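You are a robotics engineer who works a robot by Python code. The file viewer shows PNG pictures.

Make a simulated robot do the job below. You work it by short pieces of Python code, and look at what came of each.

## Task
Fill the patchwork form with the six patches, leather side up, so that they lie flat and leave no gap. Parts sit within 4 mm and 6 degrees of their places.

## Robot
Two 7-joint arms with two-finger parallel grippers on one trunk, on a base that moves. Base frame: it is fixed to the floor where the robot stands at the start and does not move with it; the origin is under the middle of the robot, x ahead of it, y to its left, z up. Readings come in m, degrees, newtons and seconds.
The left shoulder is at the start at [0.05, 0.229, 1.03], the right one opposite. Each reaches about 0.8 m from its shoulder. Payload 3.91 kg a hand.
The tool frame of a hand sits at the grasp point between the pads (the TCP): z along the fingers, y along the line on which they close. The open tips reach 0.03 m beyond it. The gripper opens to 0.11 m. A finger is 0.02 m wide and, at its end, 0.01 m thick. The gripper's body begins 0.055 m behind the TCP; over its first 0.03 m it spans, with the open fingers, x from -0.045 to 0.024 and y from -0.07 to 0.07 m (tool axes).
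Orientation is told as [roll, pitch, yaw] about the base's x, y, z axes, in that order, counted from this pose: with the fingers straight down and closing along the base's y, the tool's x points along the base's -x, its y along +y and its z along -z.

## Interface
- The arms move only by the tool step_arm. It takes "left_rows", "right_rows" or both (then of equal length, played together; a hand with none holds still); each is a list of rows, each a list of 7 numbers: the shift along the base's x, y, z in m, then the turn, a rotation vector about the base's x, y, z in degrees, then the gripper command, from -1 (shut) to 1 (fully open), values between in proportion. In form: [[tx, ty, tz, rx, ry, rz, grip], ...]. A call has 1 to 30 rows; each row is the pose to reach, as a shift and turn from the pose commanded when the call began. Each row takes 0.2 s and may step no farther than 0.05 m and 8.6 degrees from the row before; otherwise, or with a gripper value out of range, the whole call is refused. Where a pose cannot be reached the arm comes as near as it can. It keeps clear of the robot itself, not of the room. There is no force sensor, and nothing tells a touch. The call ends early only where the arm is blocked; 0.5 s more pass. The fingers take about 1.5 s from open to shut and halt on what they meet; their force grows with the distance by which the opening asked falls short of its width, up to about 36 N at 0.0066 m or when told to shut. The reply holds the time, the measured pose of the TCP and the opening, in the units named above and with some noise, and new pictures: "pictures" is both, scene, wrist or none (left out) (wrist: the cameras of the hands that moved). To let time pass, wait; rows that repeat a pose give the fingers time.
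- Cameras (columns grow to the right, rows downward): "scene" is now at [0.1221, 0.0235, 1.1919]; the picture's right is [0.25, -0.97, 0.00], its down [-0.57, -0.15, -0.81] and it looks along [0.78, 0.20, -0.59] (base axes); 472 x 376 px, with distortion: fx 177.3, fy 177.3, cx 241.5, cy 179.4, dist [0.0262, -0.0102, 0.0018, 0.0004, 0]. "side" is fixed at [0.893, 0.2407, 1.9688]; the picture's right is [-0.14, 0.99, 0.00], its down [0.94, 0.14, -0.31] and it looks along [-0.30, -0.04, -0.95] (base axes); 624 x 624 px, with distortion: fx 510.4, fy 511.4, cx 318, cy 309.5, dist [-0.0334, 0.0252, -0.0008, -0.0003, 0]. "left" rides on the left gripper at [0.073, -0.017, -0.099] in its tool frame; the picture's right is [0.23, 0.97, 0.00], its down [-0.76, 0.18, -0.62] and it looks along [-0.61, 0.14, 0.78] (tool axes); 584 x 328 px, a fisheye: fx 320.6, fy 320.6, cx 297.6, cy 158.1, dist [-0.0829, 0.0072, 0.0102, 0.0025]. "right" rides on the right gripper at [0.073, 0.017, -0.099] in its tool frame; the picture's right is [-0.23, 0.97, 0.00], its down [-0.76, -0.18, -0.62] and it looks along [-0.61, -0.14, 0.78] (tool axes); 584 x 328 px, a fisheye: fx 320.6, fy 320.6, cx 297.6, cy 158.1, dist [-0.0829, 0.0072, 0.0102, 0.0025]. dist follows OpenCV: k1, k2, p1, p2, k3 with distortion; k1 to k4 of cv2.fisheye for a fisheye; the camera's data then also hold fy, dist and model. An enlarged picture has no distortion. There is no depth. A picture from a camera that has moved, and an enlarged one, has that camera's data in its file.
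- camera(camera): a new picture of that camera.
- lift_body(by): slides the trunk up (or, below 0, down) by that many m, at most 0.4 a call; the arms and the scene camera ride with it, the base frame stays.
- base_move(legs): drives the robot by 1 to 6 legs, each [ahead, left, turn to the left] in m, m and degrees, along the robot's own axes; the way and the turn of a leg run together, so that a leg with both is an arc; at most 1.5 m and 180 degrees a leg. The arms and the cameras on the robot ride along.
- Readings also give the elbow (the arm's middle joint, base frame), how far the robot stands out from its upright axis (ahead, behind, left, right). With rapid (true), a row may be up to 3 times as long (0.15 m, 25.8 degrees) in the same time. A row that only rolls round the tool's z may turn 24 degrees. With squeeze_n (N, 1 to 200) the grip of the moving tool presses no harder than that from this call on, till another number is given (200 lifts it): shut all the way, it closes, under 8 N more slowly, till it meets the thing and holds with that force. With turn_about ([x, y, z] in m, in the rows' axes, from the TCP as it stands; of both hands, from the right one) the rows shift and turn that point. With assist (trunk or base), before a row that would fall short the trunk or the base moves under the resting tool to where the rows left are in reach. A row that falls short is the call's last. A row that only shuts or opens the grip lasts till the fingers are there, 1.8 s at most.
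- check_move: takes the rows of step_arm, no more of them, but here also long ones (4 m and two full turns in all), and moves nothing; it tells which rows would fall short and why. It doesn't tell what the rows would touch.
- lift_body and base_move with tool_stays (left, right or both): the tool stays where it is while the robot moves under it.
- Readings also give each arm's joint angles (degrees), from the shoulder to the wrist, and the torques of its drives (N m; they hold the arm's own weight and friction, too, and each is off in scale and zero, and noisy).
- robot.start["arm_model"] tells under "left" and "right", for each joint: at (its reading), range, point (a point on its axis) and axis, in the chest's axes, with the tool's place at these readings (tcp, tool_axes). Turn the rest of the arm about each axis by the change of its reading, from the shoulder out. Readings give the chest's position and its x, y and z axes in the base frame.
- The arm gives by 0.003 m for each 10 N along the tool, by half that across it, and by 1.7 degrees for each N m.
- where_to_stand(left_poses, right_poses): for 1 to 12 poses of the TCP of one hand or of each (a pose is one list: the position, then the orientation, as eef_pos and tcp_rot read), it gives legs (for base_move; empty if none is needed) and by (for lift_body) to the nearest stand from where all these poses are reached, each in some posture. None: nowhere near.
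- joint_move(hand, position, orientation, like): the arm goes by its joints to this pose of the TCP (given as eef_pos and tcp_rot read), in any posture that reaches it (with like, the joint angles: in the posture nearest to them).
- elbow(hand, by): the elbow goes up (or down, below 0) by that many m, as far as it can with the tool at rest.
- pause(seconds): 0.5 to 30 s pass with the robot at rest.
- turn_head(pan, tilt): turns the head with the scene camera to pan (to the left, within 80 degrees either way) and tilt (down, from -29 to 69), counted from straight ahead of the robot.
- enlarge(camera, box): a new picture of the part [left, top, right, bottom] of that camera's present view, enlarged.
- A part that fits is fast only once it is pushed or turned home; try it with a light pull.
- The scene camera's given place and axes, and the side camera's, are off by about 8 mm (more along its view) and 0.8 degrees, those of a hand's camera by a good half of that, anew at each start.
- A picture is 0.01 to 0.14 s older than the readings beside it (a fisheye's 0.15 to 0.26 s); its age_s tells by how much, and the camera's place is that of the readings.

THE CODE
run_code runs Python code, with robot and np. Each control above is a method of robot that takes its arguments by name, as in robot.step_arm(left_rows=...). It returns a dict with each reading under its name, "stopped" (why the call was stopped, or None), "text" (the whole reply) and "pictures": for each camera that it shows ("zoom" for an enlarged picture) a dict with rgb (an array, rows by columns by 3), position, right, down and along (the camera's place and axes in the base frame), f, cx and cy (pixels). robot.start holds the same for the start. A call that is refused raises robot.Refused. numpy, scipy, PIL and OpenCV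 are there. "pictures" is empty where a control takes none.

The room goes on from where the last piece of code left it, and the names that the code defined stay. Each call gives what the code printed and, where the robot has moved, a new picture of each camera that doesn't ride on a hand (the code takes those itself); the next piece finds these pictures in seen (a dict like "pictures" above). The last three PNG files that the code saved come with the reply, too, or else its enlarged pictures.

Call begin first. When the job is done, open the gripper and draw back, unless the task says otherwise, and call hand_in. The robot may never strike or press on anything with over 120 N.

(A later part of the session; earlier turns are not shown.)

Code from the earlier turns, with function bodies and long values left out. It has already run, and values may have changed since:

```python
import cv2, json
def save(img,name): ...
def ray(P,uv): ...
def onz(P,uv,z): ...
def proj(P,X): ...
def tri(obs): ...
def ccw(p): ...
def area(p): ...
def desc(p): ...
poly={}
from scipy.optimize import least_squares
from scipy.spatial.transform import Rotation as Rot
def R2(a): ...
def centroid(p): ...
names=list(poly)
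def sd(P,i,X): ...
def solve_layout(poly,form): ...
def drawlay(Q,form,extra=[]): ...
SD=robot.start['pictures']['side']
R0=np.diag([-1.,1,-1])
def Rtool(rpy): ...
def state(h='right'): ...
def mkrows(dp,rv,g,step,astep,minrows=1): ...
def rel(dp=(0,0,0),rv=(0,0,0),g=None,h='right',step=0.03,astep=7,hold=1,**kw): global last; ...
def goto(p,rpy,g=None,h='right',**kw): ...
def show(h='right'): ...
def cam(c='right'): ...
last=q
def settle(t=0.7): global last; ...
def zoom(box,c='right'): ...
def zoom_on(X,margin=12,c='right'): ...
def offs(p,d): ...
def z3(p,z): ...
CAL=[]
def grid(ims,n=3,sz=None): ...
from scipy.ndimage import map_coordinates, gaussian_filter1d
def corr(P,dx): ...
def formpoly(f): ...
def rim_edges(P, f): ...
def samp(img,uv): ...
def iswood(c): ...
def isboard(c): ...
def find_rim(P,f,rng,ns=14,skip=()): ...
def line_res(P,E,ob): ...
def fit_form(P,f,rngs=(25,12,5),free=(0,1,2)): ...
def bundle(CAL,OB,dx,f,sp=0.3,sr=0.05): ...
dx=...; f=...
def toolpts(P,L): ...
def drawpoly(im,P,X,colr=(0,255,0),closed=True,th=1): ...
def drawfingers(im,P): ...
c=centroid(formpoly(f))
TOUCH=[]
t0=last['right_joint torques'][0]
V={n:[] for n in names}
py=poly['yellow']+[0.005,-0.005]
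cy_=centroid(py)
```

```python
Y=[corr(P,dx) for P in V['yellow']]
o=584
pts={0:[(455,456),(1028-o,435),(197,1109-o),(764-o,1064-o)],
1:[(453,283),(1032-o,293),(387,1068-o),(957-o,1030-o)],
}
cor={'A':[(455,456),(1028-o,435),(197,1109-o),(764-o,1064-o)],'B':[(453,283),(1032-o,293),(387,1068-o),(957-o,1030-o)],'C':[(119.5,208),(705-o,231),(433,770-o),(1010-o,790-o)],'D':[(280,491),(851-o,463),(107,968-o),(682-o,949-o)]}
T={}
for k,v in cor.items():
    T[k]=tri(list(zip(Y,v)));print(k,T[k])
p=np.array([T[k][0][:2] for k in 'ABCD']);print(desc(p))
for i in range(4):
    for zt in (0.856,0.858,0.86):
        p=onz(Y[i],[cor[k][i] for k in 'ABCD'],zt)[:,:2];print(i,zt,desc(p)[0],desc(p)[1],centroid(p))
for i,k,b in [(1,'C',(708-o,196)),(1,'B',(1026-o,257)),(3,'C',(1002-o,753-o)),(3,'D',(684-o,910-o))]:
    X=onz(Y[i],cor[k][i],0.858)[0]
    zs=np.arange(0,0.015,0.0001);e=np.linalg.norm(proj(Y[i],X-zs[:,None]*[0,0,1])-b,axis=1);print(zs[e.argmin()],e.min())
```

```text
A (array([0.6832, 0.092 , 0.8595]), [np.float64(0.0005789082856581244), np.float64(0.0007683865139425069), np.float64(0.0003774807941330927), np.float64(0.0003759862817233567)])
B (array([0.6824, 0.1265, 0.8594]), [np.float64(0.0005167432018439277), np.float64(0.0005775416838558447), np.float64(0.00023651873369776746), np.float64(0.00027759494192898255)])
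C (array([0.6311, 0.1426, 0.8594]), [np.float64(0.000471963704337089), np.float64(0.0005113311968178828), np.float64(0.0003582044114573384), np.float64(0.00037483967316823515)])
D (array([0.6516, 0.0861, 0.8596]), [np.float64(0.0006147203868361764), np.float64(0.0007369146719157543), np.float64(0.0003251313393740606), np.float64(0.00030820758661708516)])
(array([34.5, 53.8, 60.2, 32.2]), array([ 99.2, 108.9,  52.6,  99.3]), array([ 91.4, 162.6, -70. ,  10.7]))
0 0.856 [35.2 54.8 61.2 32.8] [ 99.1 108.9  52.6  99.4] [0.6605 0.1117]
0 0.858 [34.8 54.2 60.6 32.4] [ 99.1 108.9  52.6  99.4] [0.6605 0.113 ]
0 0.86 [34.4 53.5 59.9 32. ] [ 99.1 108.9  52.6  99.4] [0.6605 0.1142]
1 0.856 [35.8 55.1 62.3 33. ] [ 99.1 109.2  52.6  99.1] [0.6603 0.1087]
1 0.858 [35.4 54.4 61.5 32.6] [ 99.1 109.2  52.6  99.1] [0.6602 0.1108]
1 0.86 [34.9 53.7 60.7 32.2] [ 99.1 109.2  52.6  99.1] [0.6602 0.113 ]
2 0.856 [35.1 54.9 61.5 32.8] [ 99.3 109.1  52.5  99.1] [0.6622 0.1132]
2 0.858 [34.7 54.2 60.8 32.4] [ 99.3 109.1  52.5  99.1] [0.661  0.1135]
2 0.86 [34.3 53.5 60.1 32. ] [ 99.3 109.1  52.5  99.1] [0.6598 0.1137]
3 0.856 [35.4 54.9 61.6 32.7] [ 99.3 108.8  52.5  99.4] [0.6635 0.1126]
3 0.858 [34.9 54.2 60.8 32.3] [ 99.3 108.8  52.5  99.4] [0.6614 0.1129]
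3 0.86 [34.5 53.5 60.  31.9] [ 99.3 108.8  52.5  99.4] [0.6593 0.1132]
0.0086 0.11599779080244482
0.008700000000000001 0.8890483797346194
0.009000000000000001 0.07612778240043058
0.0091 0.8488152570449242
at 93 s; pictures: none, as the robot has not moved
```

```python
TH=0.0088; ZT=0.8593; ZFL=0.8617
SCALE=0.993
loc={n:(poly[n]-centroid(poly[n]))*SCALE for n in names}
pose={n:np.array([*(centroid(poly[n])+[0.0035,-0.005])*1000,ZT*1000,0,0,0]) for n in names}   # x,y,z top (mm), rx, ry, yaw
def ppts(n,q,dz=0):
    L=z3(loc[n],dz)
    return L@Rot.from_euler('ZYX',[q[5],q[4],q[3]],degrees=True).as_matrix()[...].T+np.array(q[:3])/1000 if False else L@(Rot.from_rotvec(np.radians([q[3],q[4],0])).as_matrix()@Rot.from_euler('z',q[5],degrees=True).as_matrix()).T+np.array(q[:3])/1000
goto([0.56,-0.08,1.02],-30); 
last=robot.base_move(legs=[[0.04,0.28,0]]); settle(); show()
def look(n,yaw,back=0.03,zh=0.94,m=0.01):
    cc=pose[n][:2]/1000
    p=cc-back*np.array([np.cos(np.radians(yaw)),np.sin(np.radians(yaw))])
    goto([*p,zh],yaw); settle(); show()
    P=zoom_on(z3(offs(ppts(n,pose[n])[:,:2],m),pose[n][2]/1000)); V[n].append(P); return P
look('black',-55); look('black',-55,0.0,0.91); look('black',10)
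save(grid([z['rgb'] for z in V['black']],3),'a.png')
```

```text
98.8 [0.6, 0.1923, 1.0221] [-0.1, -0.1, -30.1] w 0.0878 q [97.2, 38.4, -93.0, 120.7, -84.4, 88.5, -68.1] elb [0.5376, -0.0997, 1.2163] base [0.2412, 0.3072, -0.8] [0.2371, 0.3078, 1.1875]
101.1 [0.6891, 0.2646, 0.9391] [-0.2, 0.0, -55.1] w 0.0878 q [87.7, 20.0, -97.7, 93.0, -92.6, 81.8, -52.1] elb [0.5803, -0.0116, 1.175] base [0.2412, 0.3072, -0.8] [0.2371, 0.3078, 1.1875]
102.7 [0.7078, 0.2364, 0.9096] [-0.2, 0.0, -55.1] w 0.0878 q [85.1, 22.9, -99.2, 89.9, -94.5, 79.0, -57.5] elb [0.5733, -0.0269, 1.1571] base [0.2412, 0.3072, -0.8] [0.2371, 0.3078, 1.1875]
105.9 [0.6763, 0.2326, 0.9425] [0.3, 0.1, 10.2] w 0.0878 q [90.2, 26.4, -100.2, 99.7, -91.3, 79.7, -117.3] elb [0.5694, -0.0456, 1.1861] base [0.2412, 0.3072, -0.8] [0.237, 0.3077, 1.1875]
at 106 s; pictures: scene, side, a.png
```

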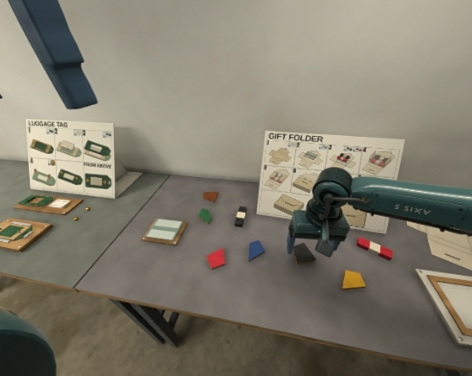

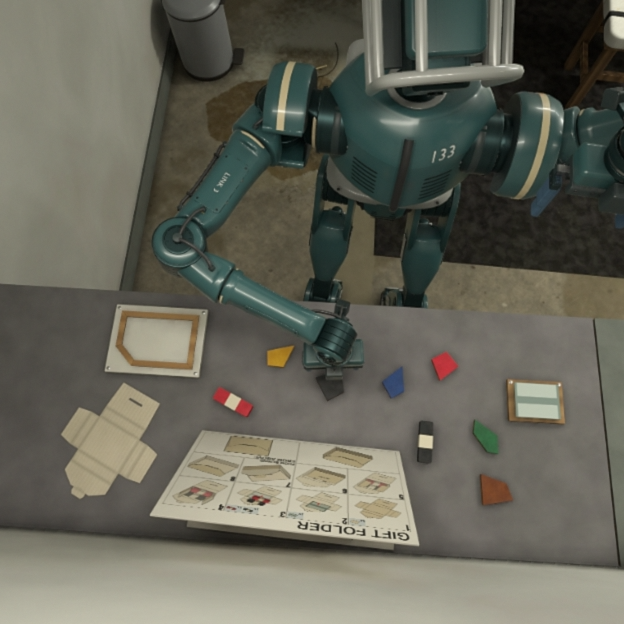

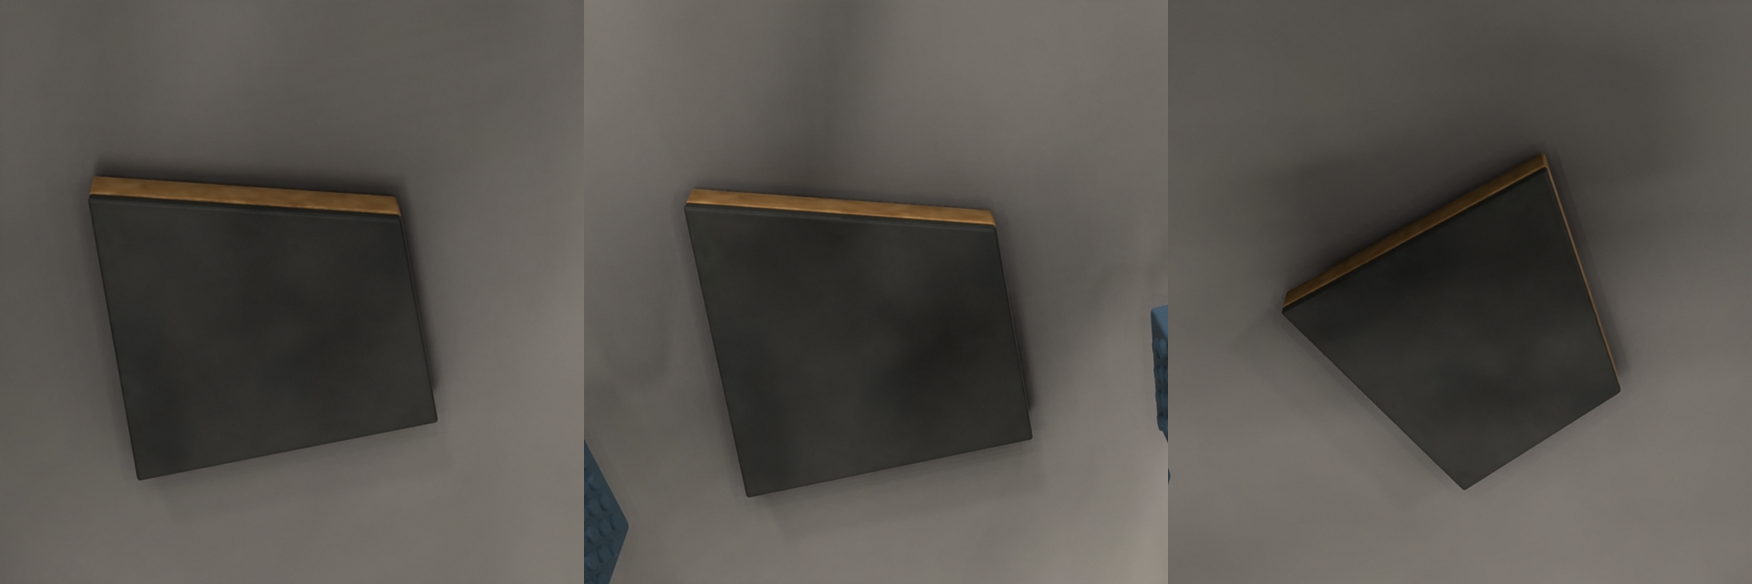

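```python
LT=0.002
def p_edges(P,n,q):
    T_=ppts(n,q);B_=ppts(n,q,-LT);m=len(T_);E=[];up=(T_[0]-B_[0])/LT
    for i in range(m):
        a,b=T_[i],T_[(i+1)%m];t=(b-a)/np.linalg.norm(b-a);nn=np.cross(t,up)
        vis=(P['position']-a)@nn>0
        E.append((B_[i],B_[(i+1)%m],nn,True) if vis else (a,b,nn,False))
    return E
def feat(c,wl):
    l=np.log(c+6);return np.stack([l[...,0]-l[...,1],l[...,2]-l[...,1],wl*l.mean(-1)],-1)
def isleather(n,c):
    R,Gc,B=[c[...,k]+2 for k in range(3)]
    return {'yellow':(R>2*B)&(Gc>0.62*R)&(Gc>2.0*B),'red':(R>2*Gc)&(R>1.8*B)&(B>0.8*Gc),'green':(Gc>1.25*R)&(Gc>1.2*B),
      'blue':(B>1.45*R)&(B>1.28*Gc),'brown':(R>1.5*Gc)&(Gc>1.15*B),'black':(c.max(-1)<80)&(c.max(-1)<1.3*c.min(-1)+4)}[n]
def isfinger(c):
    R,Gc,B=[c[...,k]+2 for k in range(3)]
    return (B>1.25*R)&(Gc>1.15*R)&(B<1.42*Gc)&(B>Gc)
def finger_mask(P):
    H,W=P['rgb'].shape[:2];M=np.zeros((H,W),np.uint8);w=P['w']/2
    for sg in (1,-1):
        for (y0,y1,z0,z1) in ((-0.0012,0.0115,0.010,0.0308),(-0.0012,0.018,-0.03,0.015)):
            X=toolpts(P,[[x,sg*(w+y),z] for x in (-0.0115,0.0115) for y in (y0,y1) for z in (z0,z1)])
            cv2.fillConvexPoly(M,cv2.convexHull(np.round(proj(P,X)).astype(np.int32)),1)
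    return M
def find_patch(P,n,q,rng,ns=24,mask=None):
    img=P['rgb'].astype(float);H,W=img.shape[:2];out=[]
    if mask is None: mask=finger_mask(P) if 'tcp' in P else np.zeros((H,W),np.uint8)
    for k,(A,B,nn3,vis) in enumerate(p_edges(P,n,q)):
        X=A+(B-A)*np.linspace(0.05,0.95,ns)[:,None];uv=proj(P,X)
        ab=proj(P,[A,B]);t=ab[1]-ab[0];t/=np.linalg.norm(t);nn=np.array([t[1],-t[0]])
        if (proj(P,X[0]+nn3*0.001)[0]-uv[0])@nn<0: nn=-nn
        s=np.arange(-rng-4,rng+4.01,0.25)
        for u in uv:
            if not(6<u[0]<W-6 and 6<u[1]<H-6) or mask[int(u[1]),int(u[0])]: continue
            c=np.mean([samp(img,u+s[:,None]*nn+t*o) for o in (-2,-1,0,1,2)],0)
            if vis and n!='black': g=np.linalg.norm(gaussian_filter1d(feat(c,0.15),4,axis=0,order=1),axis=1)*100
            else: g=np.linalg.norm(gaussian_filter1d(c,3,axis=0,order=1),axis=1)
            ok=np.zeros(len(s),bool);ok[14:-14]=isleather(n,c[:-28])
            if n!='black': ok[14:-14]&=~isleather(n,c[28:])
            else: ok[14:-14]&=c[28:].sum(1)>c[:-28].sum(1)+15
            g=np.where(ok,g,0);j=np.argmax(g)
            v=u+s[j]*nn
            if g[j]>0.6 and 0<=v[0]<W and 0<=v[1]<H and not mask[int(v[1]),int(v[0])]: out.append((k,*v))
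    return np.array(out).reshape(-1,3)
def fit_patch(P,n,q,rngs=(5,2.5,1,0.6),free=(0,1,2,5),prior=None):
    q=np.array(q,float);free=list(free);q0=q.copy()
    pxmm=P['f']/np.linalg.norm(q[:3]/1000-P['position'])/1000
    for rg in rngs:
        ob=find_patch(P,n,q,max(2,rg*pxmm))
        def res(x):
            g=q.copy();g[free]=x
            return np.r_[line_res(P,p_edges(P,n,g),ob),(g-q0)/(prior if prior is not None else np.array([10,10,5,3,3,10]))]
        s=least_squares(res,q[free],loss='soft_l1' if rg>1 else 'cauchy');q[free]=s.x
    return q,ob,np.median(np.abs(s.fun[:-6])) if len(ob) else 99
def overlay(P,items,obs=None,ff=None):
    im=P['rgb'].copy()
    for n,q in items: drawpoly(im,P,ppts(n,q))
    if ff is not None: drawpoly(im,P,z3(formpoly(ff),ff[7]/1000),(255,0,255))
    for ob in obs or []:
        for k,u,v in ob: cv2.circle(im,(int(round(u)),int(round(v))),1,(255,255,255),-1)
    return im
ims=[]
for n in ('black','yellow'):
  for P in V[n][:3]:
    Pc=corr(P,dx);q,ob,e=fit_patch(Pc,n,pose[n]);print(n,q,np.bincount(ob[:,0].astype(int)),e)
    ims.append(overlay(Pc,[(n,q)],[ob]))
save(grid(ims,3),'a.png')
```

```text
black [703.9466 236.8816 860.9265   0.       0.       0.2226] [24 24 24 24] 0.29983405447418576
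black [706.0884 236.0887 860.9511   0.       0.       0.1246] [24 24 24 24] 0.13914925365300235
black [703.8246 236.3024 859.9371   0.       0.       0.0593] [24 24 24 24] 0.031341034865866035
yellow [660.4633 113.0806 858.2509   0.       0.       0.3198] [24 24 24 24] 0.5751490732699684
yellow [660.0776 113.5608 860.4548   0.       0.       0.0032] [24 24 24 24] 0.030886984220785507
yellow [660.518  113.4154 858.8175   0.       0.       0.0083] [24 24 24 24] 0.15394521786586068
at 106 s; pictures: a.png
```

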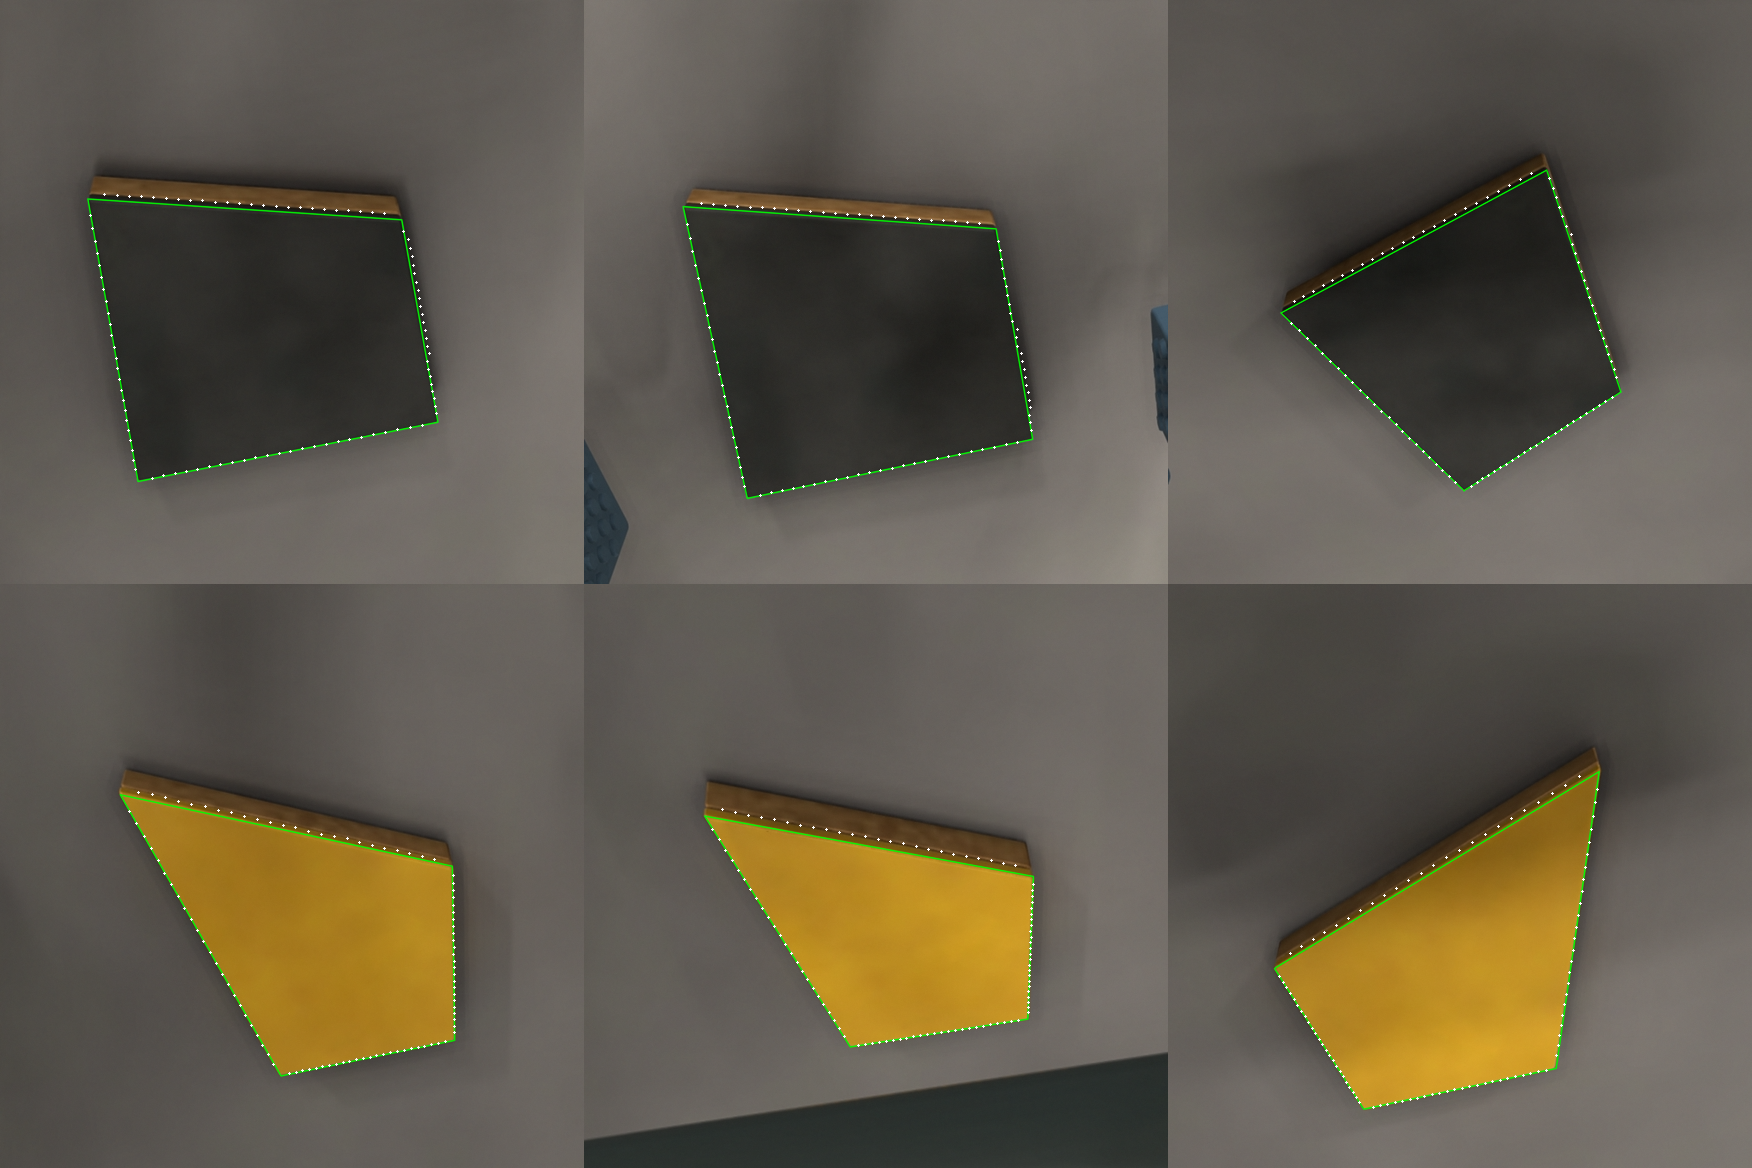

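```python
F0=f.copy()
Q,sl=solve_layout(loc,formpoly(F0)); print(sl.x[-2:]*1000,np.abs(sl.fun).max())
# targets in the form's frame (mm, deg)
TG={}
for i,n in enumerate(names):
    TG[n]=np.r_[R2(-F0[2])@(sl.x[3*i:3*i+2]*1000-F0[:2]),sl.x[3*i+2]-F0[2]]; print(n,TG[n])
def wrap(a): return (a+180)%360-180
def grasp_geom(n,q,ed,hint,shift=4):
    p=ppts(n,q)[:,:2];cc=q[:2]/1000;m=len(p);N=[];D=[]
    for i in ed:
        t=p[(i+1)%m]-p[i];t/=np.linalg.norm(t);nn=np.array([t[1],-t[0]]);N.append(nn);D.append(nn@p[i])
    u=N[0]-N[1];u/=np.linalg.norm(u); v=N[0]+N[1];v/=np.linalg.norm(v)   # v: toward the narrow side
    cpt=cc+v*(shift-10)/1000
    a=(D[0]-N[0]@cpt)/(N[0]@u);b=(D[1]-N[1]@cpt)/(N[1]@u)
    g=cc+v*shift/1000+u*(a+b)/2
    yaw=np.degrees(np.arctan2(u[1],u[0]))-90
    yaw=hint+(yaw-hint+90)%180-90
    return g,yaw,a-b
def gcmd(w): return float(np.clip(w/0.055-1,-1,1))
def see_patch(n,q=None,m=0.008,**kw):
    q=pose[n] if q is None else q
    P=zoom_on(z3(offs(ppts(n,q)[:,:2],m),q[2]/1000));Pc=corr(P,dx)
    q,ob,e=fit_patch(Pc,n,q,**kw)
    print('  ',n,np.round(q,2),np.bincount(ob[:,0].astype(int)),round(e,2),'tip-top',round(P['tcp'][2]*1000-30-q[2],2))
    return q,Pc,overlay(Pc,[(n,q)],[ob])
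def approach(n,ed,hint,depth=4.5,shift=4,extra=0.022):
    g,yaw,w=grasp_geom(n,pose[n],ed,hint,shift);print('grasp',g,yaw,w)
    goto([*g,0.93],yaw,g=gcmd(w+extra));
    goto([*g,ZT+0.03+0.010],yaw,step=0.015);settle()
    q,Pc,im1=see_patch(n);pose[n]=q
    g,yaw,w=grasp_geom(n,q,ed,hint,shift)
    zt=0.5*(q[2]/1000+ZT)
    goto([*g,zt+0.03-depth/1000],yaw,step=0.005);settle();show()
    q,Pc,im2=see_patch(n,rngs=(2.5,1,0.6));pose[n]=q
    g,yaw,w=grasp_geom(n,q,ed,hint,shift);print('left to go',(g-Pc['tcp'][:2])*1000,yaw-Pc['rpy'][2])
    return [im1,im2]
pose['black']=np.array([704.5,236.4,860,0,0,0.1])
ims=approach('black',(0,2),-55)
save(grid(ims,2),'a.png')
```

```text
[1.8158 1.1688] 0.3828460702212373
yellow [ 71.3552 -77.8738  79.5228]
black [ 72.7052 -28.464   54.9631]
blue [  24.2342 -125.039  -125.6557]
red [ 24.4587 -22.0475  45.9127]
green [  68.4112 -121.7244    3.3006]
brown [ 24.1368 -73.5566 164.4264]
grasp [0.7036 0.2405] -59.4807949749121 0.05306734924289788
   black [704.98 237.35 859.96   0.     0.     0.15] [24 24 24 24] 0.25 tip-top 9.54
111.6 [0.7031, 0.2412, 0.8847] [0.0, 0.1, -59.2] w 0.075 q [83.3, 22.0, -101.3, 89.3, -96.3, 76.2, -52.6] elb [0.5786, -0.0223, 1.1504] base [0.2412, 0.3072, -0.8] [0.2371, 0.3078, 1.1875]
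   black [706.01 238.16 858.52   0.     0.     0.13] [24 24 24 24] 0.36 tip-top -3.82
left to go [2.0439 1.0943] -0.24971576466757028
at 112 s; pictures: scene, side, a.png
```

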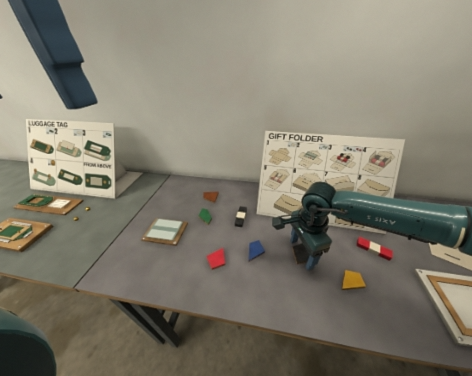

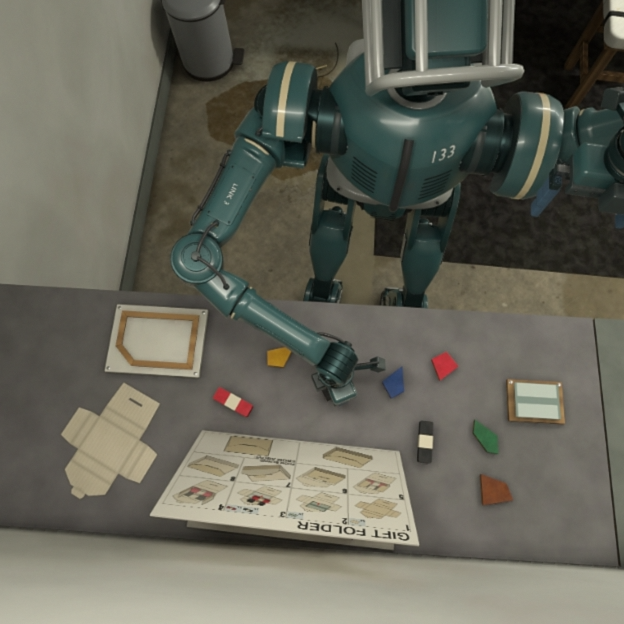

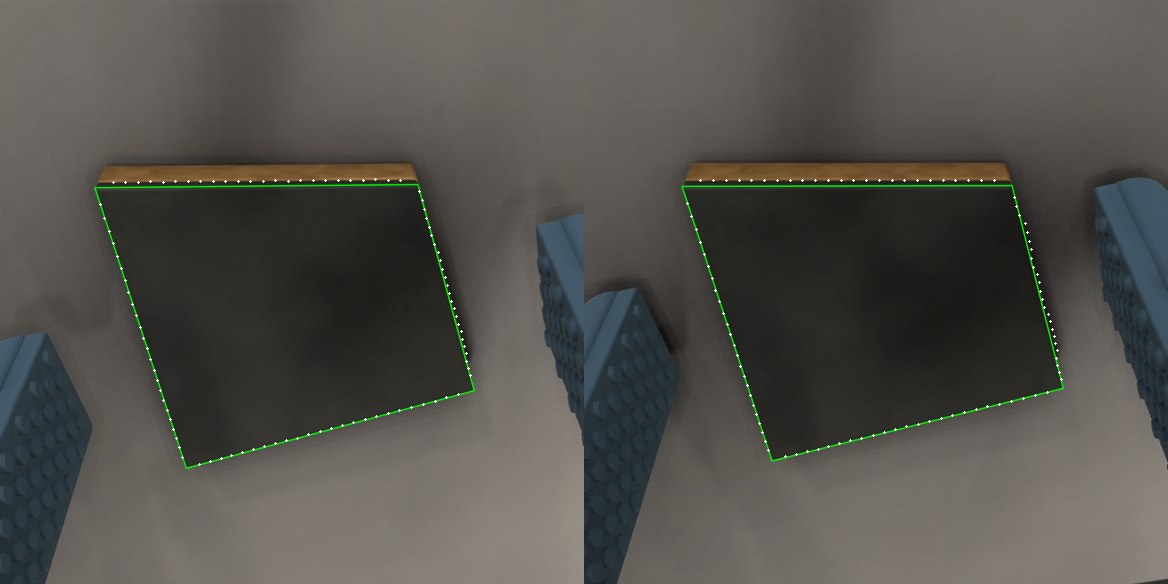

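```python
def Tq(q):
    M=np.eye(4);M[:3,:3]=Rot.from_rotvec(np.radians([q[3],q[4],0])).as_matrix()@Rot.from_euler('z',q[5],degrees=True).as_matrix();M[:3,3]=np.array(q[:3])/1000;return M
def qT(M):
    zc=M[:3,2];ax=np.cross([0,0,1],zc);sn=np.linalg.norm(ax);rv=ax/sn*np.arcsin(min(sn,1)) if sn>1e-9 else np.zeros(3)
    Rz=Rot.from_rotvec(rv).as_matrix().T@M[:3,:3]
    return np.r_[M[:3,3]*1000,np.degrees(rv[:2]),np.degrees(np.arctan2(Rz[1,0],Rz[0,0]))]
def Ttool(p=None,rpy=None):
    if p is None: p,rpy=state()
    M=np.eye(4);M[:3,:3]=Rtool(rpy);M[:3,3]=p;return M
HELD={}
def see_held(n,free=(0,1,2,5),rngs=(2.5,1,0.6)):
    q=qT(Ttool()@HELD[n]); q,Pc,im=see_patch(n,q,free=free,rngs=rngs)
    HELD[n]=np.linalg.inv(Ttool(Pc['tcp'],Pc['rpy']))@Tq(q)
    print('   in hand',HELD[n][:3,3]*1000,'yaw',wrap(q[5]-Pc['rpy'][2]),'w',Pc['w'])
    return q,Pc,im
def close_lift(n,sq=15,up=0.05):
    HELD[n]=np.linalg.inv(Ttool())@Tq(pose[n])
    rel(g=-1,hold=4,squeeze_n=sq);settle();show()
    q,Pc,im1=see_held(n,rngs=(5,2.5,1,0.6))
    rel([0,0,up],step=0.008);settle();show()
    q,Pc,im2=see_held(n)
    print('   with tilt',fit_patch(Pc,n,q,rngs=(1,0.6),free=range(6))[0])
    return [im1,im2]
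rel([0.001,0.0005,-0.0005]);settle()
ims=close_lift('black')
save(grid(ims,2),'a.png')
```

```text
116.1 [0.7039, 0.24, 0.8834] [0.0, 0.1, -59.2] w 0.0529 q [83.1, 21.7, -101.3, 88.7, -96.3, 76.1, -52.9] elb [0.5768, -0.0202, 1.1449] base [0.2412, 0.3072, -0.8] [0.2371, 0.3078, 1.1875]
   black [707.02 237.41 858.31   0.     0.     0.23] [ 0 24 15 23] 0.06 tip-top -4.91
   in hand [-3.8684  1.3494 25.0799] yaw 59.43099814393963 w 0.0529
118.7 [0.705, 0.2406, 0.9348] [0.0, 0.1, -59.2] w 0.0529 q [87.7, 23.0, -98.3, 91.6, -92.4, 80.9, -52.3] elb [0.5786, -0.0262, 1.1745] base [0.2412, 0.3072, -0.8] [0.2371, 0.3078, 1.1875]
   black [705.17 237.53 909.87   0.     0.     0.22] [ 3 24 10 24] 0.09 tip-top -5.07
   in hand [-2.7693 -1.4235 24.9251] yaw 59.41547463513217 w 0.0529
   with tilt [705.1774 237.6421 910.0508   0.1565   0.1697   0.16  ]
at 119 s; pictures: scene, side, a.png
```

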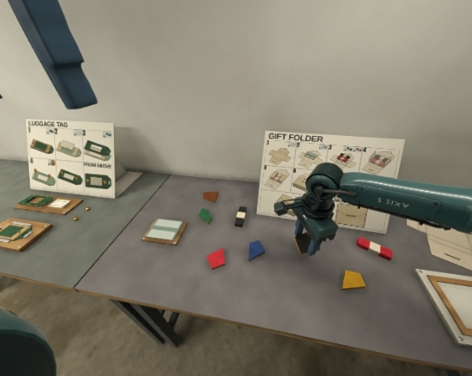

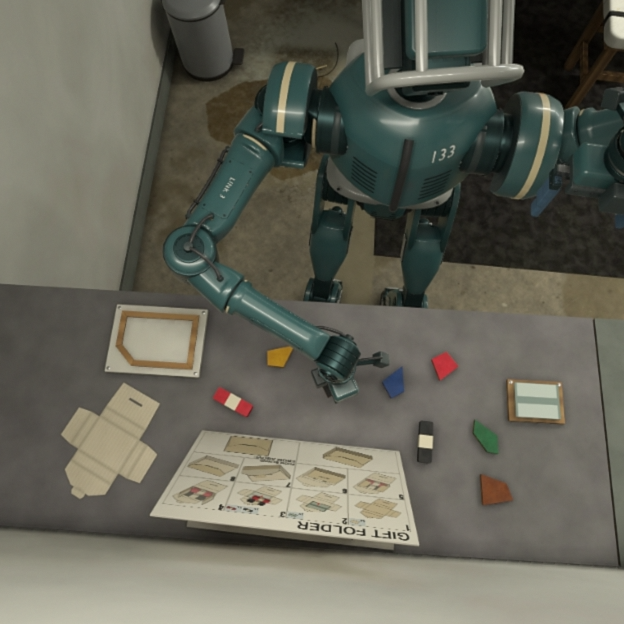

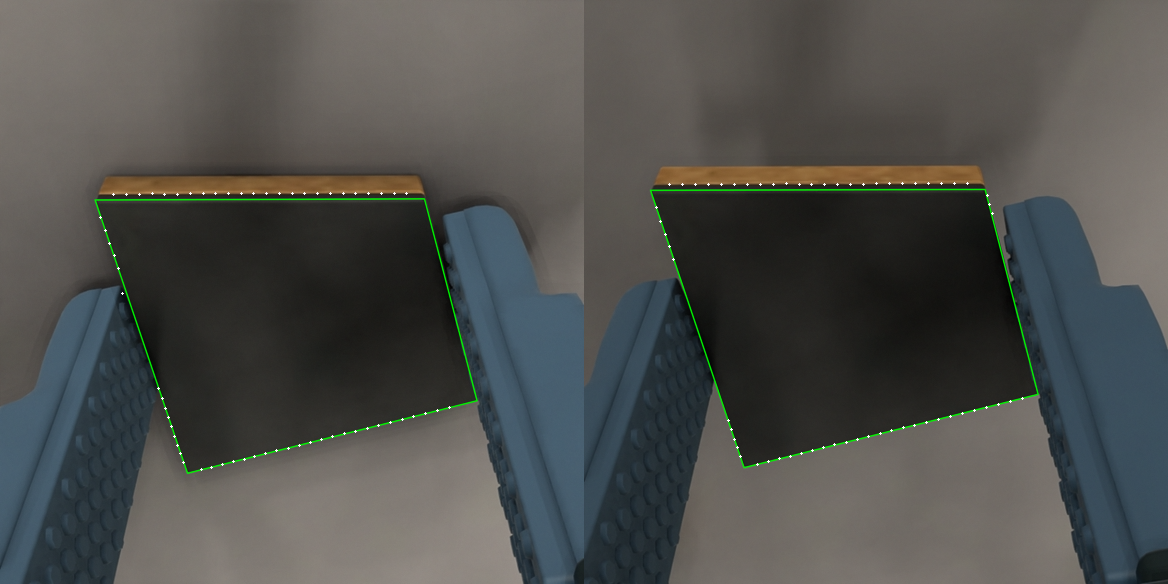

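```python
def Tcam(P):
    M=np.eye(4);R=np.array([P['right'],P['down'],P['along']]).T;U,_,Vt=np.linalg.svd(R);M[:3,:3]=U@Vt;M[:3,3]=P['position'];return M
L=[np.linalg.inv(Ttool(P['tcp'],P['rpy']))@Tcam(P) for P in CAL+TOUCH+V['yellow']+V['black']]
A=np.array([M[:3,3]*1000 for M in L]);print(np.round(A,1));print(A.mean(0),A.std(0))
Rm=Rot.from_matrix([M[:3,:3] for M in L]);print(Rm.mean().as_matrix(),np.degrees((Rm*Rm.mean().inv()).as_rotvec()).std(0))
```

```text
[[  75.7   16.8 -100.1]
 [  73.3   17.3 -100.1]
 [  75.1   16.6 -100.5]
 [  74.1   17.   -99.4]
 [  73.2   17.8  -99.2]
 [  73.6   18.1 -100.1]
 [  72.6   18.1  -99.1]
 [  73.3   17.3  -99.6]
 [  74.    16.3 -100.1]
 [  72.8   16.7 -100.3]
 [  74.1   16.9 -100. ]
 [  74.2   17.4  -99.4]
 [  73.5   17.2 -100.8]
 [  74.2   17.1 -100.8]
 [  73.1   18.1 -100.3]
 [  73.2   18.1 -100.3]
 [  71.8   17.6 -100.2]
 [  71.8   17.6 -100.2]
 [  73.6   17.   -99.9]
 [  71.7   16.   -99.6]
 [  73.3   17.   -99.9]
 [  74.3   16.1 -100. ]
 [  73.2   16.5  -98.4]
 [  73.3   16.2 -101.1]
 [  72.7   15.6 -100.6]
 [  72.6   15.6 -100.6]
 [  73.4   17.2 -100.6]
 [  73.2   17.2 -100.6]
 [  73.2   17.2 -100.6]
 [  73.3   17.3 -100.6]
 [  73.    17.2  -99.1]
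 [  73.9   16.8 -101.5]
 [  72.6   17.8 -100.3]
 [  73.1   16.4  -99.8]
 [  74.    15.2  -99.5]
 [  72.3   17.1 -101.3]
 [  73.8   17.2  -99.3]]
[  73.3474   16.9944 -100.1026] [0.8237 0.7078 0.6451]
[[-0.2271 -0.7617 -0.6068]
 [ 0.9739 -0.1781 -0.141 ]
 [-0.0007 -0.623   0.7822]] [0.0975 0.0746 0.0756]
at 119 s; pictures: none, as the robot has not moved
```

```python
TC=np.eye(4);TC[:3,:3]=Rm.mean().as_matrix();TC[:3,3]=A.mean(0)/1000
def zoom(box,c='right'):
    z=robot.enlarge(camera=c,box=[int(b) for b in box])['pictures']['zoom']
    if c=='right':
        M=Tcam(z)@np.linalg.inv(TC)
        z['tcp']=M[:3,3]; z['rpy']=Rot.from_matrix(M[:3,:3]@R0.T).as_euler('xyz',degrees=True); z['w']=last['right_grip_width']
    return z
q,Pc,im=see_held('black')
FF=F0.copy()
BIAS={n:np.zeros(3) for n in names}
def target(n,ff,above=0):
    t=TG[n]+BIAS[n]
    return np.r_[R2(ff[2])@t[:2]+ff[:2],ff[7]-ff[8]+TH*1000+above,0,0,t[2]+ff[2]]
def tool_for(n,q):
    M=Tq(q)@np.linalg.inv(HELD[n]); return M[:3,3],Rot.from_matrix(M[:3,:3]@R0.T).as_euler('xyz',degrees=True)
p,rpy=tool_for('black',target('black',FF,25));print(p,rpy)
goto([0.64,0.10,0.97],-30,step=0.025)
goto([p[0],p[1],0.96],[0,0,rpy[2]],step=0.025); goto(p,[0,0,rpy[2]],step=0.015);settle();show()
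q,Pc,im1=see_held('black')
P=zoom([90,0,510,215]);Pc=corr(P,dx)
ff,ob,rr=fit_form(Pc,FF,(15,8,3),(0,1,2,7));print(ff[[0,1,2,7]],np.bincount(ob[:,0].astype(int)),rr.std())
save(grid([im1,overlay(Pc,[('black',target('black',ff))],[ob],ff)],2),'a.png')
```

```text
black [705.17 237.51 909.81   0.     0.     0.23] [ 1 24 11 24] 0.03 tip-top -5.87
   in hand [-2.9946 -1.048  24.1352] yaw 59.413876549254695 w 0.0529
[ 0.6813 -0.1144  0.9195] [-0.0344 -0.0241  0.35  ]
124.8 [0.6834, -0.1128, 0.9191] [-0.2, 0.1, 0.3] w 0.0 q [85.7, 70.0, -99.6, 93.2, -92.4, 76.7, -157.1] elb [0.4057, -0.2072, 1.1802] base [0.2412, 0.3072, -0.8] [0.2369, 0.3073, 1.1923]
   black [ 686.34 -113.67  894.96   -0.17    0.12   60.21] [12] 0.12 tip-top -4.96
   in hand [-3.4983 -1.0216 25.0373] yaw 59.905327578851825 w 0.0
[609.6166 -93.5822   4.7573 865.5355] [14  7 14 13 12 14  8 14 11  7] 0.5911974271948773
at 125 s; pictures: scene, side, a.png
```

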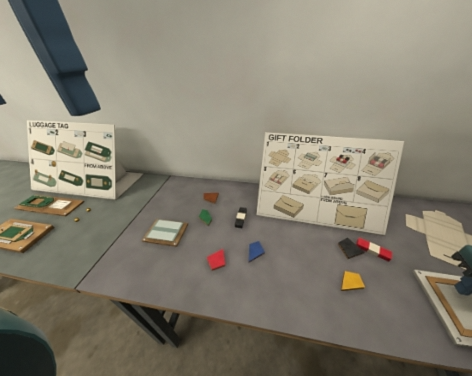

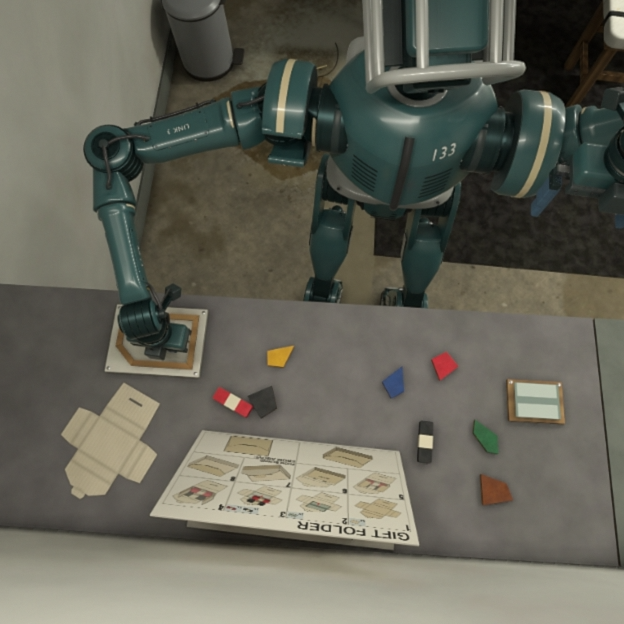

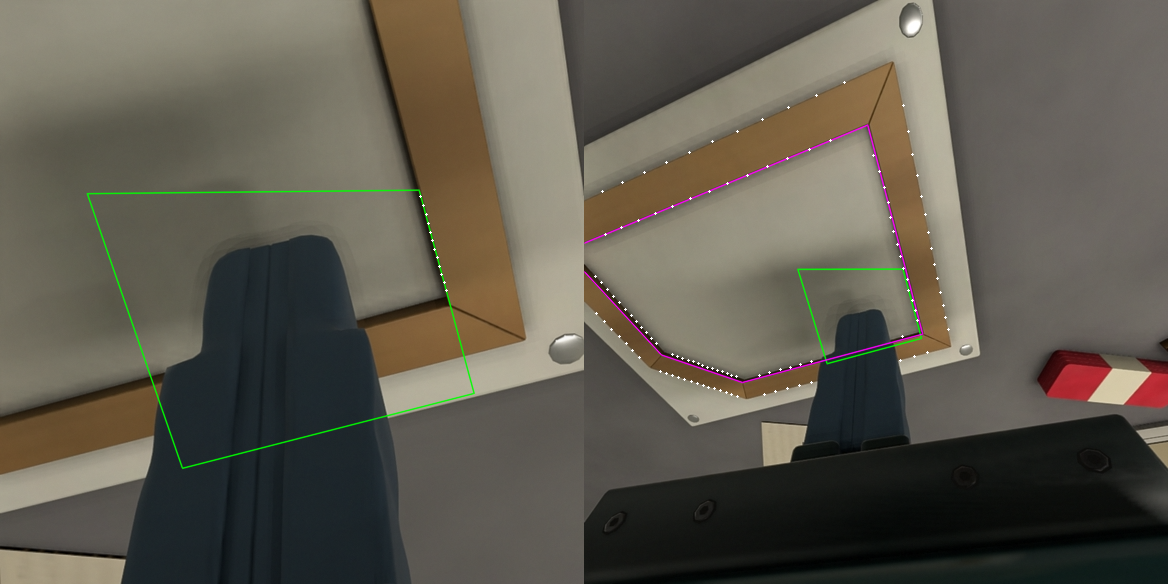

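```python
rel([0,0,0.05]);settle()
z=robot.enlarge(camera='side',box=[200,350,304,454])['pictures']['zoom'];ZB=z
a=cv2.resize(SD['rgb'][350:454,200:304],(624,624),interpolation=cv2.INTER_CUBIC)
b=cv2.resize(cam('side')['rgb'][350:454,200:304],(624,624),interpolation=cv2.INTER_CUBIC)
save(np.hstack([z['rgb'],a,b]),'a.png')
```

```text
at 126 s; pictures: scene, side, a.png
```

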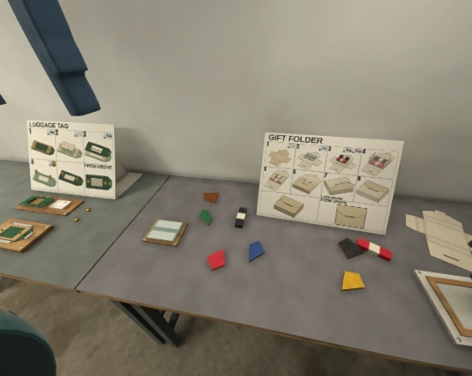

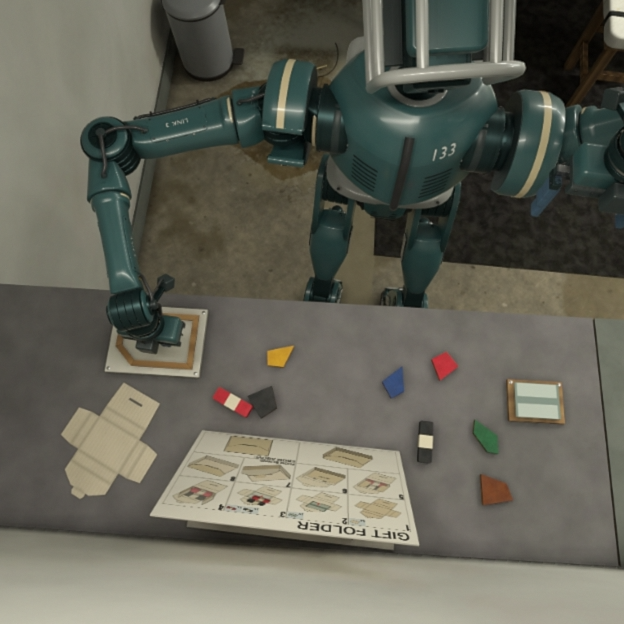

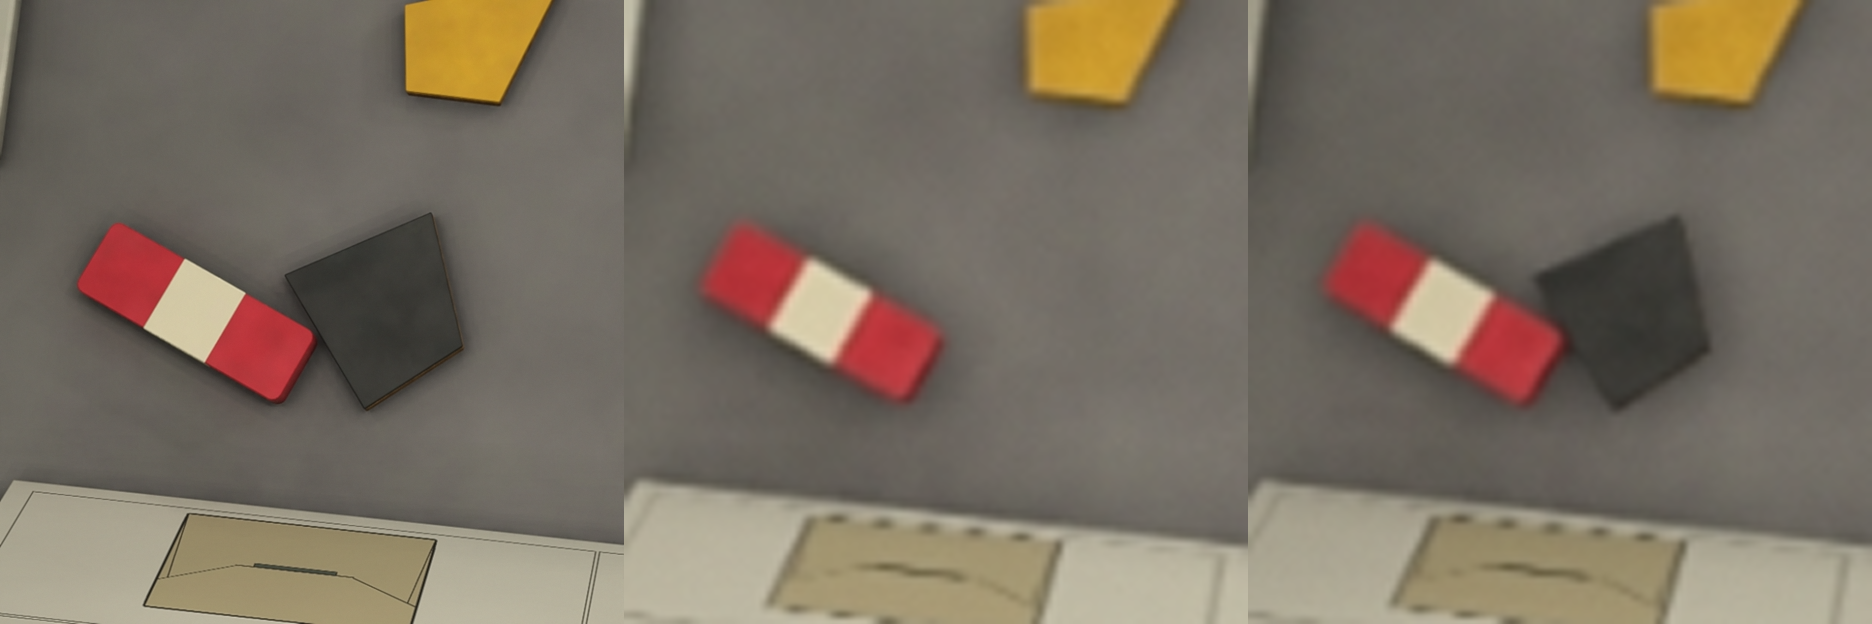

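```python
for n in names:
    p=loc[n]*1000;m=len(p)
    for i in range(m):
        t=p[(i+1)%m]-p[i];L_=np.linalg.norm(t);t/=L_;nn=np.array([t[1],-t[0]]);h=-(p-p[i])@nn;j=h.argmax();s_=(p[j]-p[i])@t
        if 6<s_<L_-6: print(n,'edge',i,'len %.1f vertex %d height %.1f at %.1f centroid at %.1f'%(L_,j,h[j],s_,-p[i]@t))
def grasp_geom(n,q,ed,hint,shift=2):
    p=ppts(n,q)[:,:2];cc=q[:2]/1000;m=len(p);i=ed
    t=p[(i+1)%m]-p[i];t/=np.linalg.norm(t);nn=np.array([t[1],-t[0]]);h=-(p-p[i])@nn;j=h.argmax()
    g=p[j]+nn*h[j]/2
    g=g+t*np.clip((cc-g)@t,-shift/1000,shift/1000)
    yaw=np.degrees(np.arctan2(nn[1],nn[0]))-90
    return g,hint+(yaw-hint+90)%180-90,h[j]
goto([0.62,0.15,1.0],-30,g=0.5)
goto([0.62,0.46,1.0],-45); 
P=look('red',-45);q,ob,e=fit_patch(corr(P,dx),'red',pose['red']);print(q,e);pose['red']=q
ims=approach('red',0,-45,depth=6.5,shift=2,extra=0.018)
save(grid(ims,2),'a.png')
```

```text
yellow edge 1 len 53.7 vertex 3 height 48.1 at 17.5 centroid at 17.3
yellow edge 2 len 60.2 vertex 1 height 42.9 at 32.3 centroid at 37.4
black edge 1 len 49.5 vertex 3 height 56.2 at 40.8 centroid at 20.8
black edge 2 len 56.9 vertex 0 height 55.4 at 47.8 centroid at 28.7
black edge 3 len 56.1 vertex 2 height 56.2 at 9.2 centroid at 28.9
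blue edge 1 len 55.4 vertex 3 height 46.5 at 22.3 centroid at 18.1
blue edge 2 len 57.0 vertex 1 height 45.1 at 32.1 centroid at 36.8
red edge 0 len 52.3 vertex 3 height 46.7 at 15.3 centroid at 29.3
red edge 3 len 49.1 vertex 1 height 49.7 at 32.8 centroid at 20.2
green edge 0 len 46.5 vertex 3 height 39.0 at 32.5 centroid at 23.0
brown edge 0 len 63.0 vertex 3 height 59.4 at 9.6 centroid at 29.7
brown edge 1 len 34.1 vertex 0 height 62.3 at 9.2 centroid at 27.6
brown edge 2 len 54.7 vertex 0 height 57.0 at 35.4 centroid at 19.9
brown edge 3 len 60.2 vertex 1 height 62.2 at 50.1 centroid at 32.7
133.5 [0.6055, 0.5004, 0.9415] [-0.1, 0.1, -45.2] w 0.0829 q [83.9, -20.8, -96.4, 65.5, -93.3, 83.7, -48.5] elb [0.568, 0.2075, 1.1651] base [0.2412, 0.3072, -0.8] [0.2373, 0.3076, 1.1983]
[626.1783 476.9234 859.9051   0.       0.       0.0547] 0.18770082017459533
grasp [0.6328 0.4666] -45.74095001851687 0.046659622190467515
   red [626.77 478.38 860.51   0.     0.     0.01] [24 24 24 24] 0.15 tip-top 10.39
137.7 [0.6353, 0.4693, 0.885] [0.1, 0.4, -46.1] w 0.0644 q [78.7, -16.2, -100.8, 64.2, -96.4, 78.1, -52.3] elb [0.5722, 0.1797, 1.1355] base [0.2412, 0.3072, -0.8] [0.2373, 0.3076, 1.1983]
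   red [625.91 477.25 859.42   0.     0.     0.04] [24 24 24 24] 0.21 tip-top -5.48
left to go [-1.3974 -2.0913] 0.34542258660718517
at 138 s; pictures: scene, side, a.png
```

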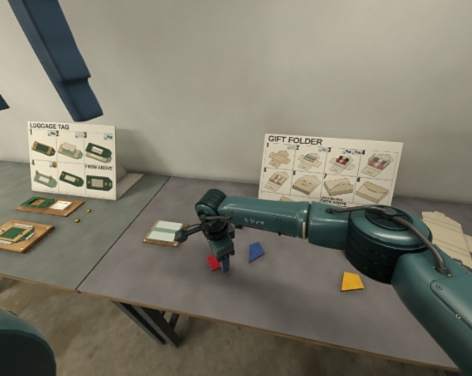

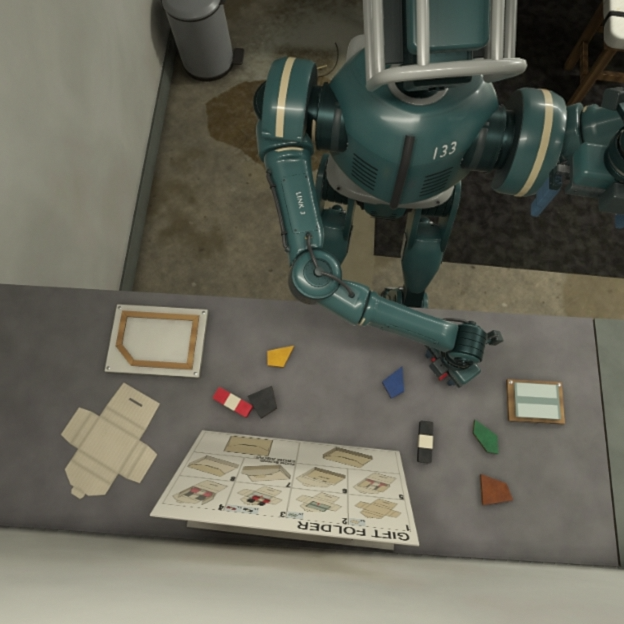

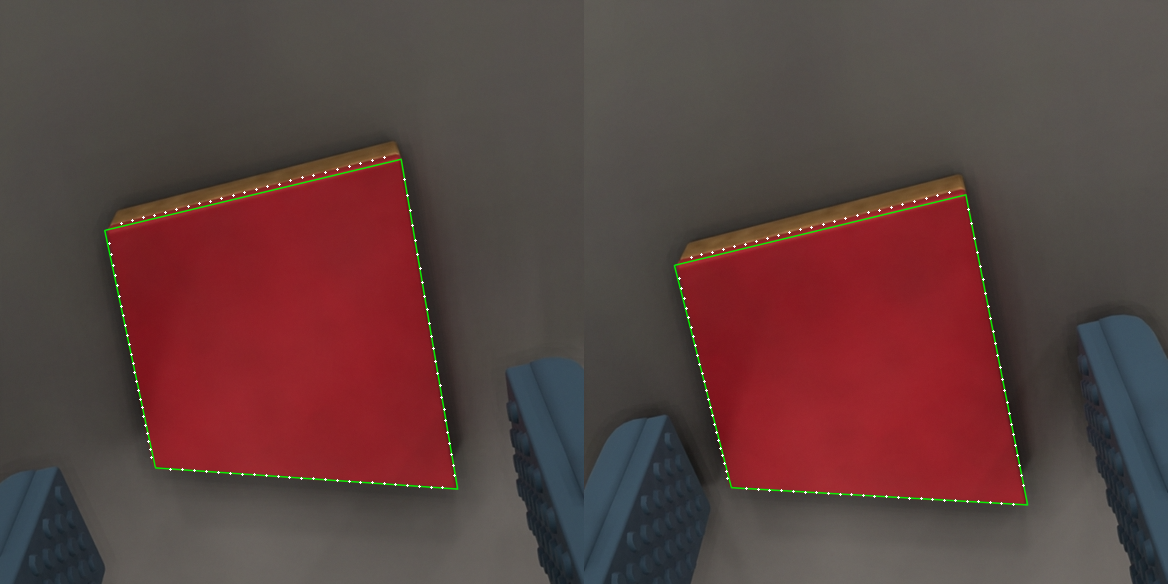

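```python
rel([-0.0014,-0.002,-0.001]);settle()
q,Pc,im=see_patch('red',rngs=(2.5,1,0.6));pose['red']=q
ims=close_lift('red',sq=15,up=0.008)
settle(4);see_held('red')
rel([0,-0.025,0],[0,0,5],step=0.025);rel([0,0.025,0],[0,0,-5],step=0.025);settle();show()
q,Pc,im=see_held('red')
save(grid(ims+[im],3),'a.png')
```

```text
red [626.06 477.58 858.81   0.     0.    -0.13] [24 24 24 24] 0.28 tip-top -6.49
141.8 [0.6334, 0.4675, 0.8846] [0.2, 0.4, -46.1] w 0.0466 q [78.7, -15.7, -100.9, 64.8, -96.5, 78.0, -52.1] elb [0.5735, 0.1782, 1.1363] base [0.2412, 0.3072, -0.8] [0.2373, 0.3076, 1.1983]
   red [626.53 478.55 858.8    0.     0.     0.72] [10 24 13 23] 0.29 tip-top -6.59
   in hand [13.0027  2.8462 23.4985] yaw 46.93119172154144 w 0.0466
143.1 [0.633, 0.4668, 0.8916] [0.2, 0.4, -46.1] w 0.0466 q [79.6, -15.2, -100.4, 66.2, -96.0, 78.7, -51.5] elb [0.5758, 0.1752, 1.1415] base [0.2412, 0.3072, -0.8] [0.2373, 0.3076, 1.1983]
   red [626.31 476.47 868.86   0.1   -0.06   0.89] [10 24 13 23] 0.22 tip-top -6.73
   in hand [13.0417  2.8999 23.3497] yaw 46.97594095220086 w 0.0466
   with tilt [626.3587 476.3669 868.567   -0.3903  -0.1462   0.8387]
   red [626.21 476.5  868.91   0.21  -0.1    0.94] [10 24 13 23] 0.25 tip-top -6.79
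   in hand [13.0614  2.9072 23.2961] yaw 47.01542421364158 w 0.0466
149.4 [0.6326, 0.4675, 0.8911] [0.1, 0.4, -46.1] w 0.0466 q [79.5, -15.8, -100.5, 65.2, -96.0, 78.7, -51.9] elb [0.5742, 0.1797, 1.1383] base [0.2412, 0.3072, -0.8] [0.2373, 0.3076, 1.1983]
   red [625.72 480.62 867.54   0.25  -0.06   0.84] [10 24 13 23] 0.15 tip-top -6.66
   in hand [13.0294  2.8726 23.4491] yaw 47.006599483385116 w 0.0466
at 149 s; pictures: scene, side, a.png
```

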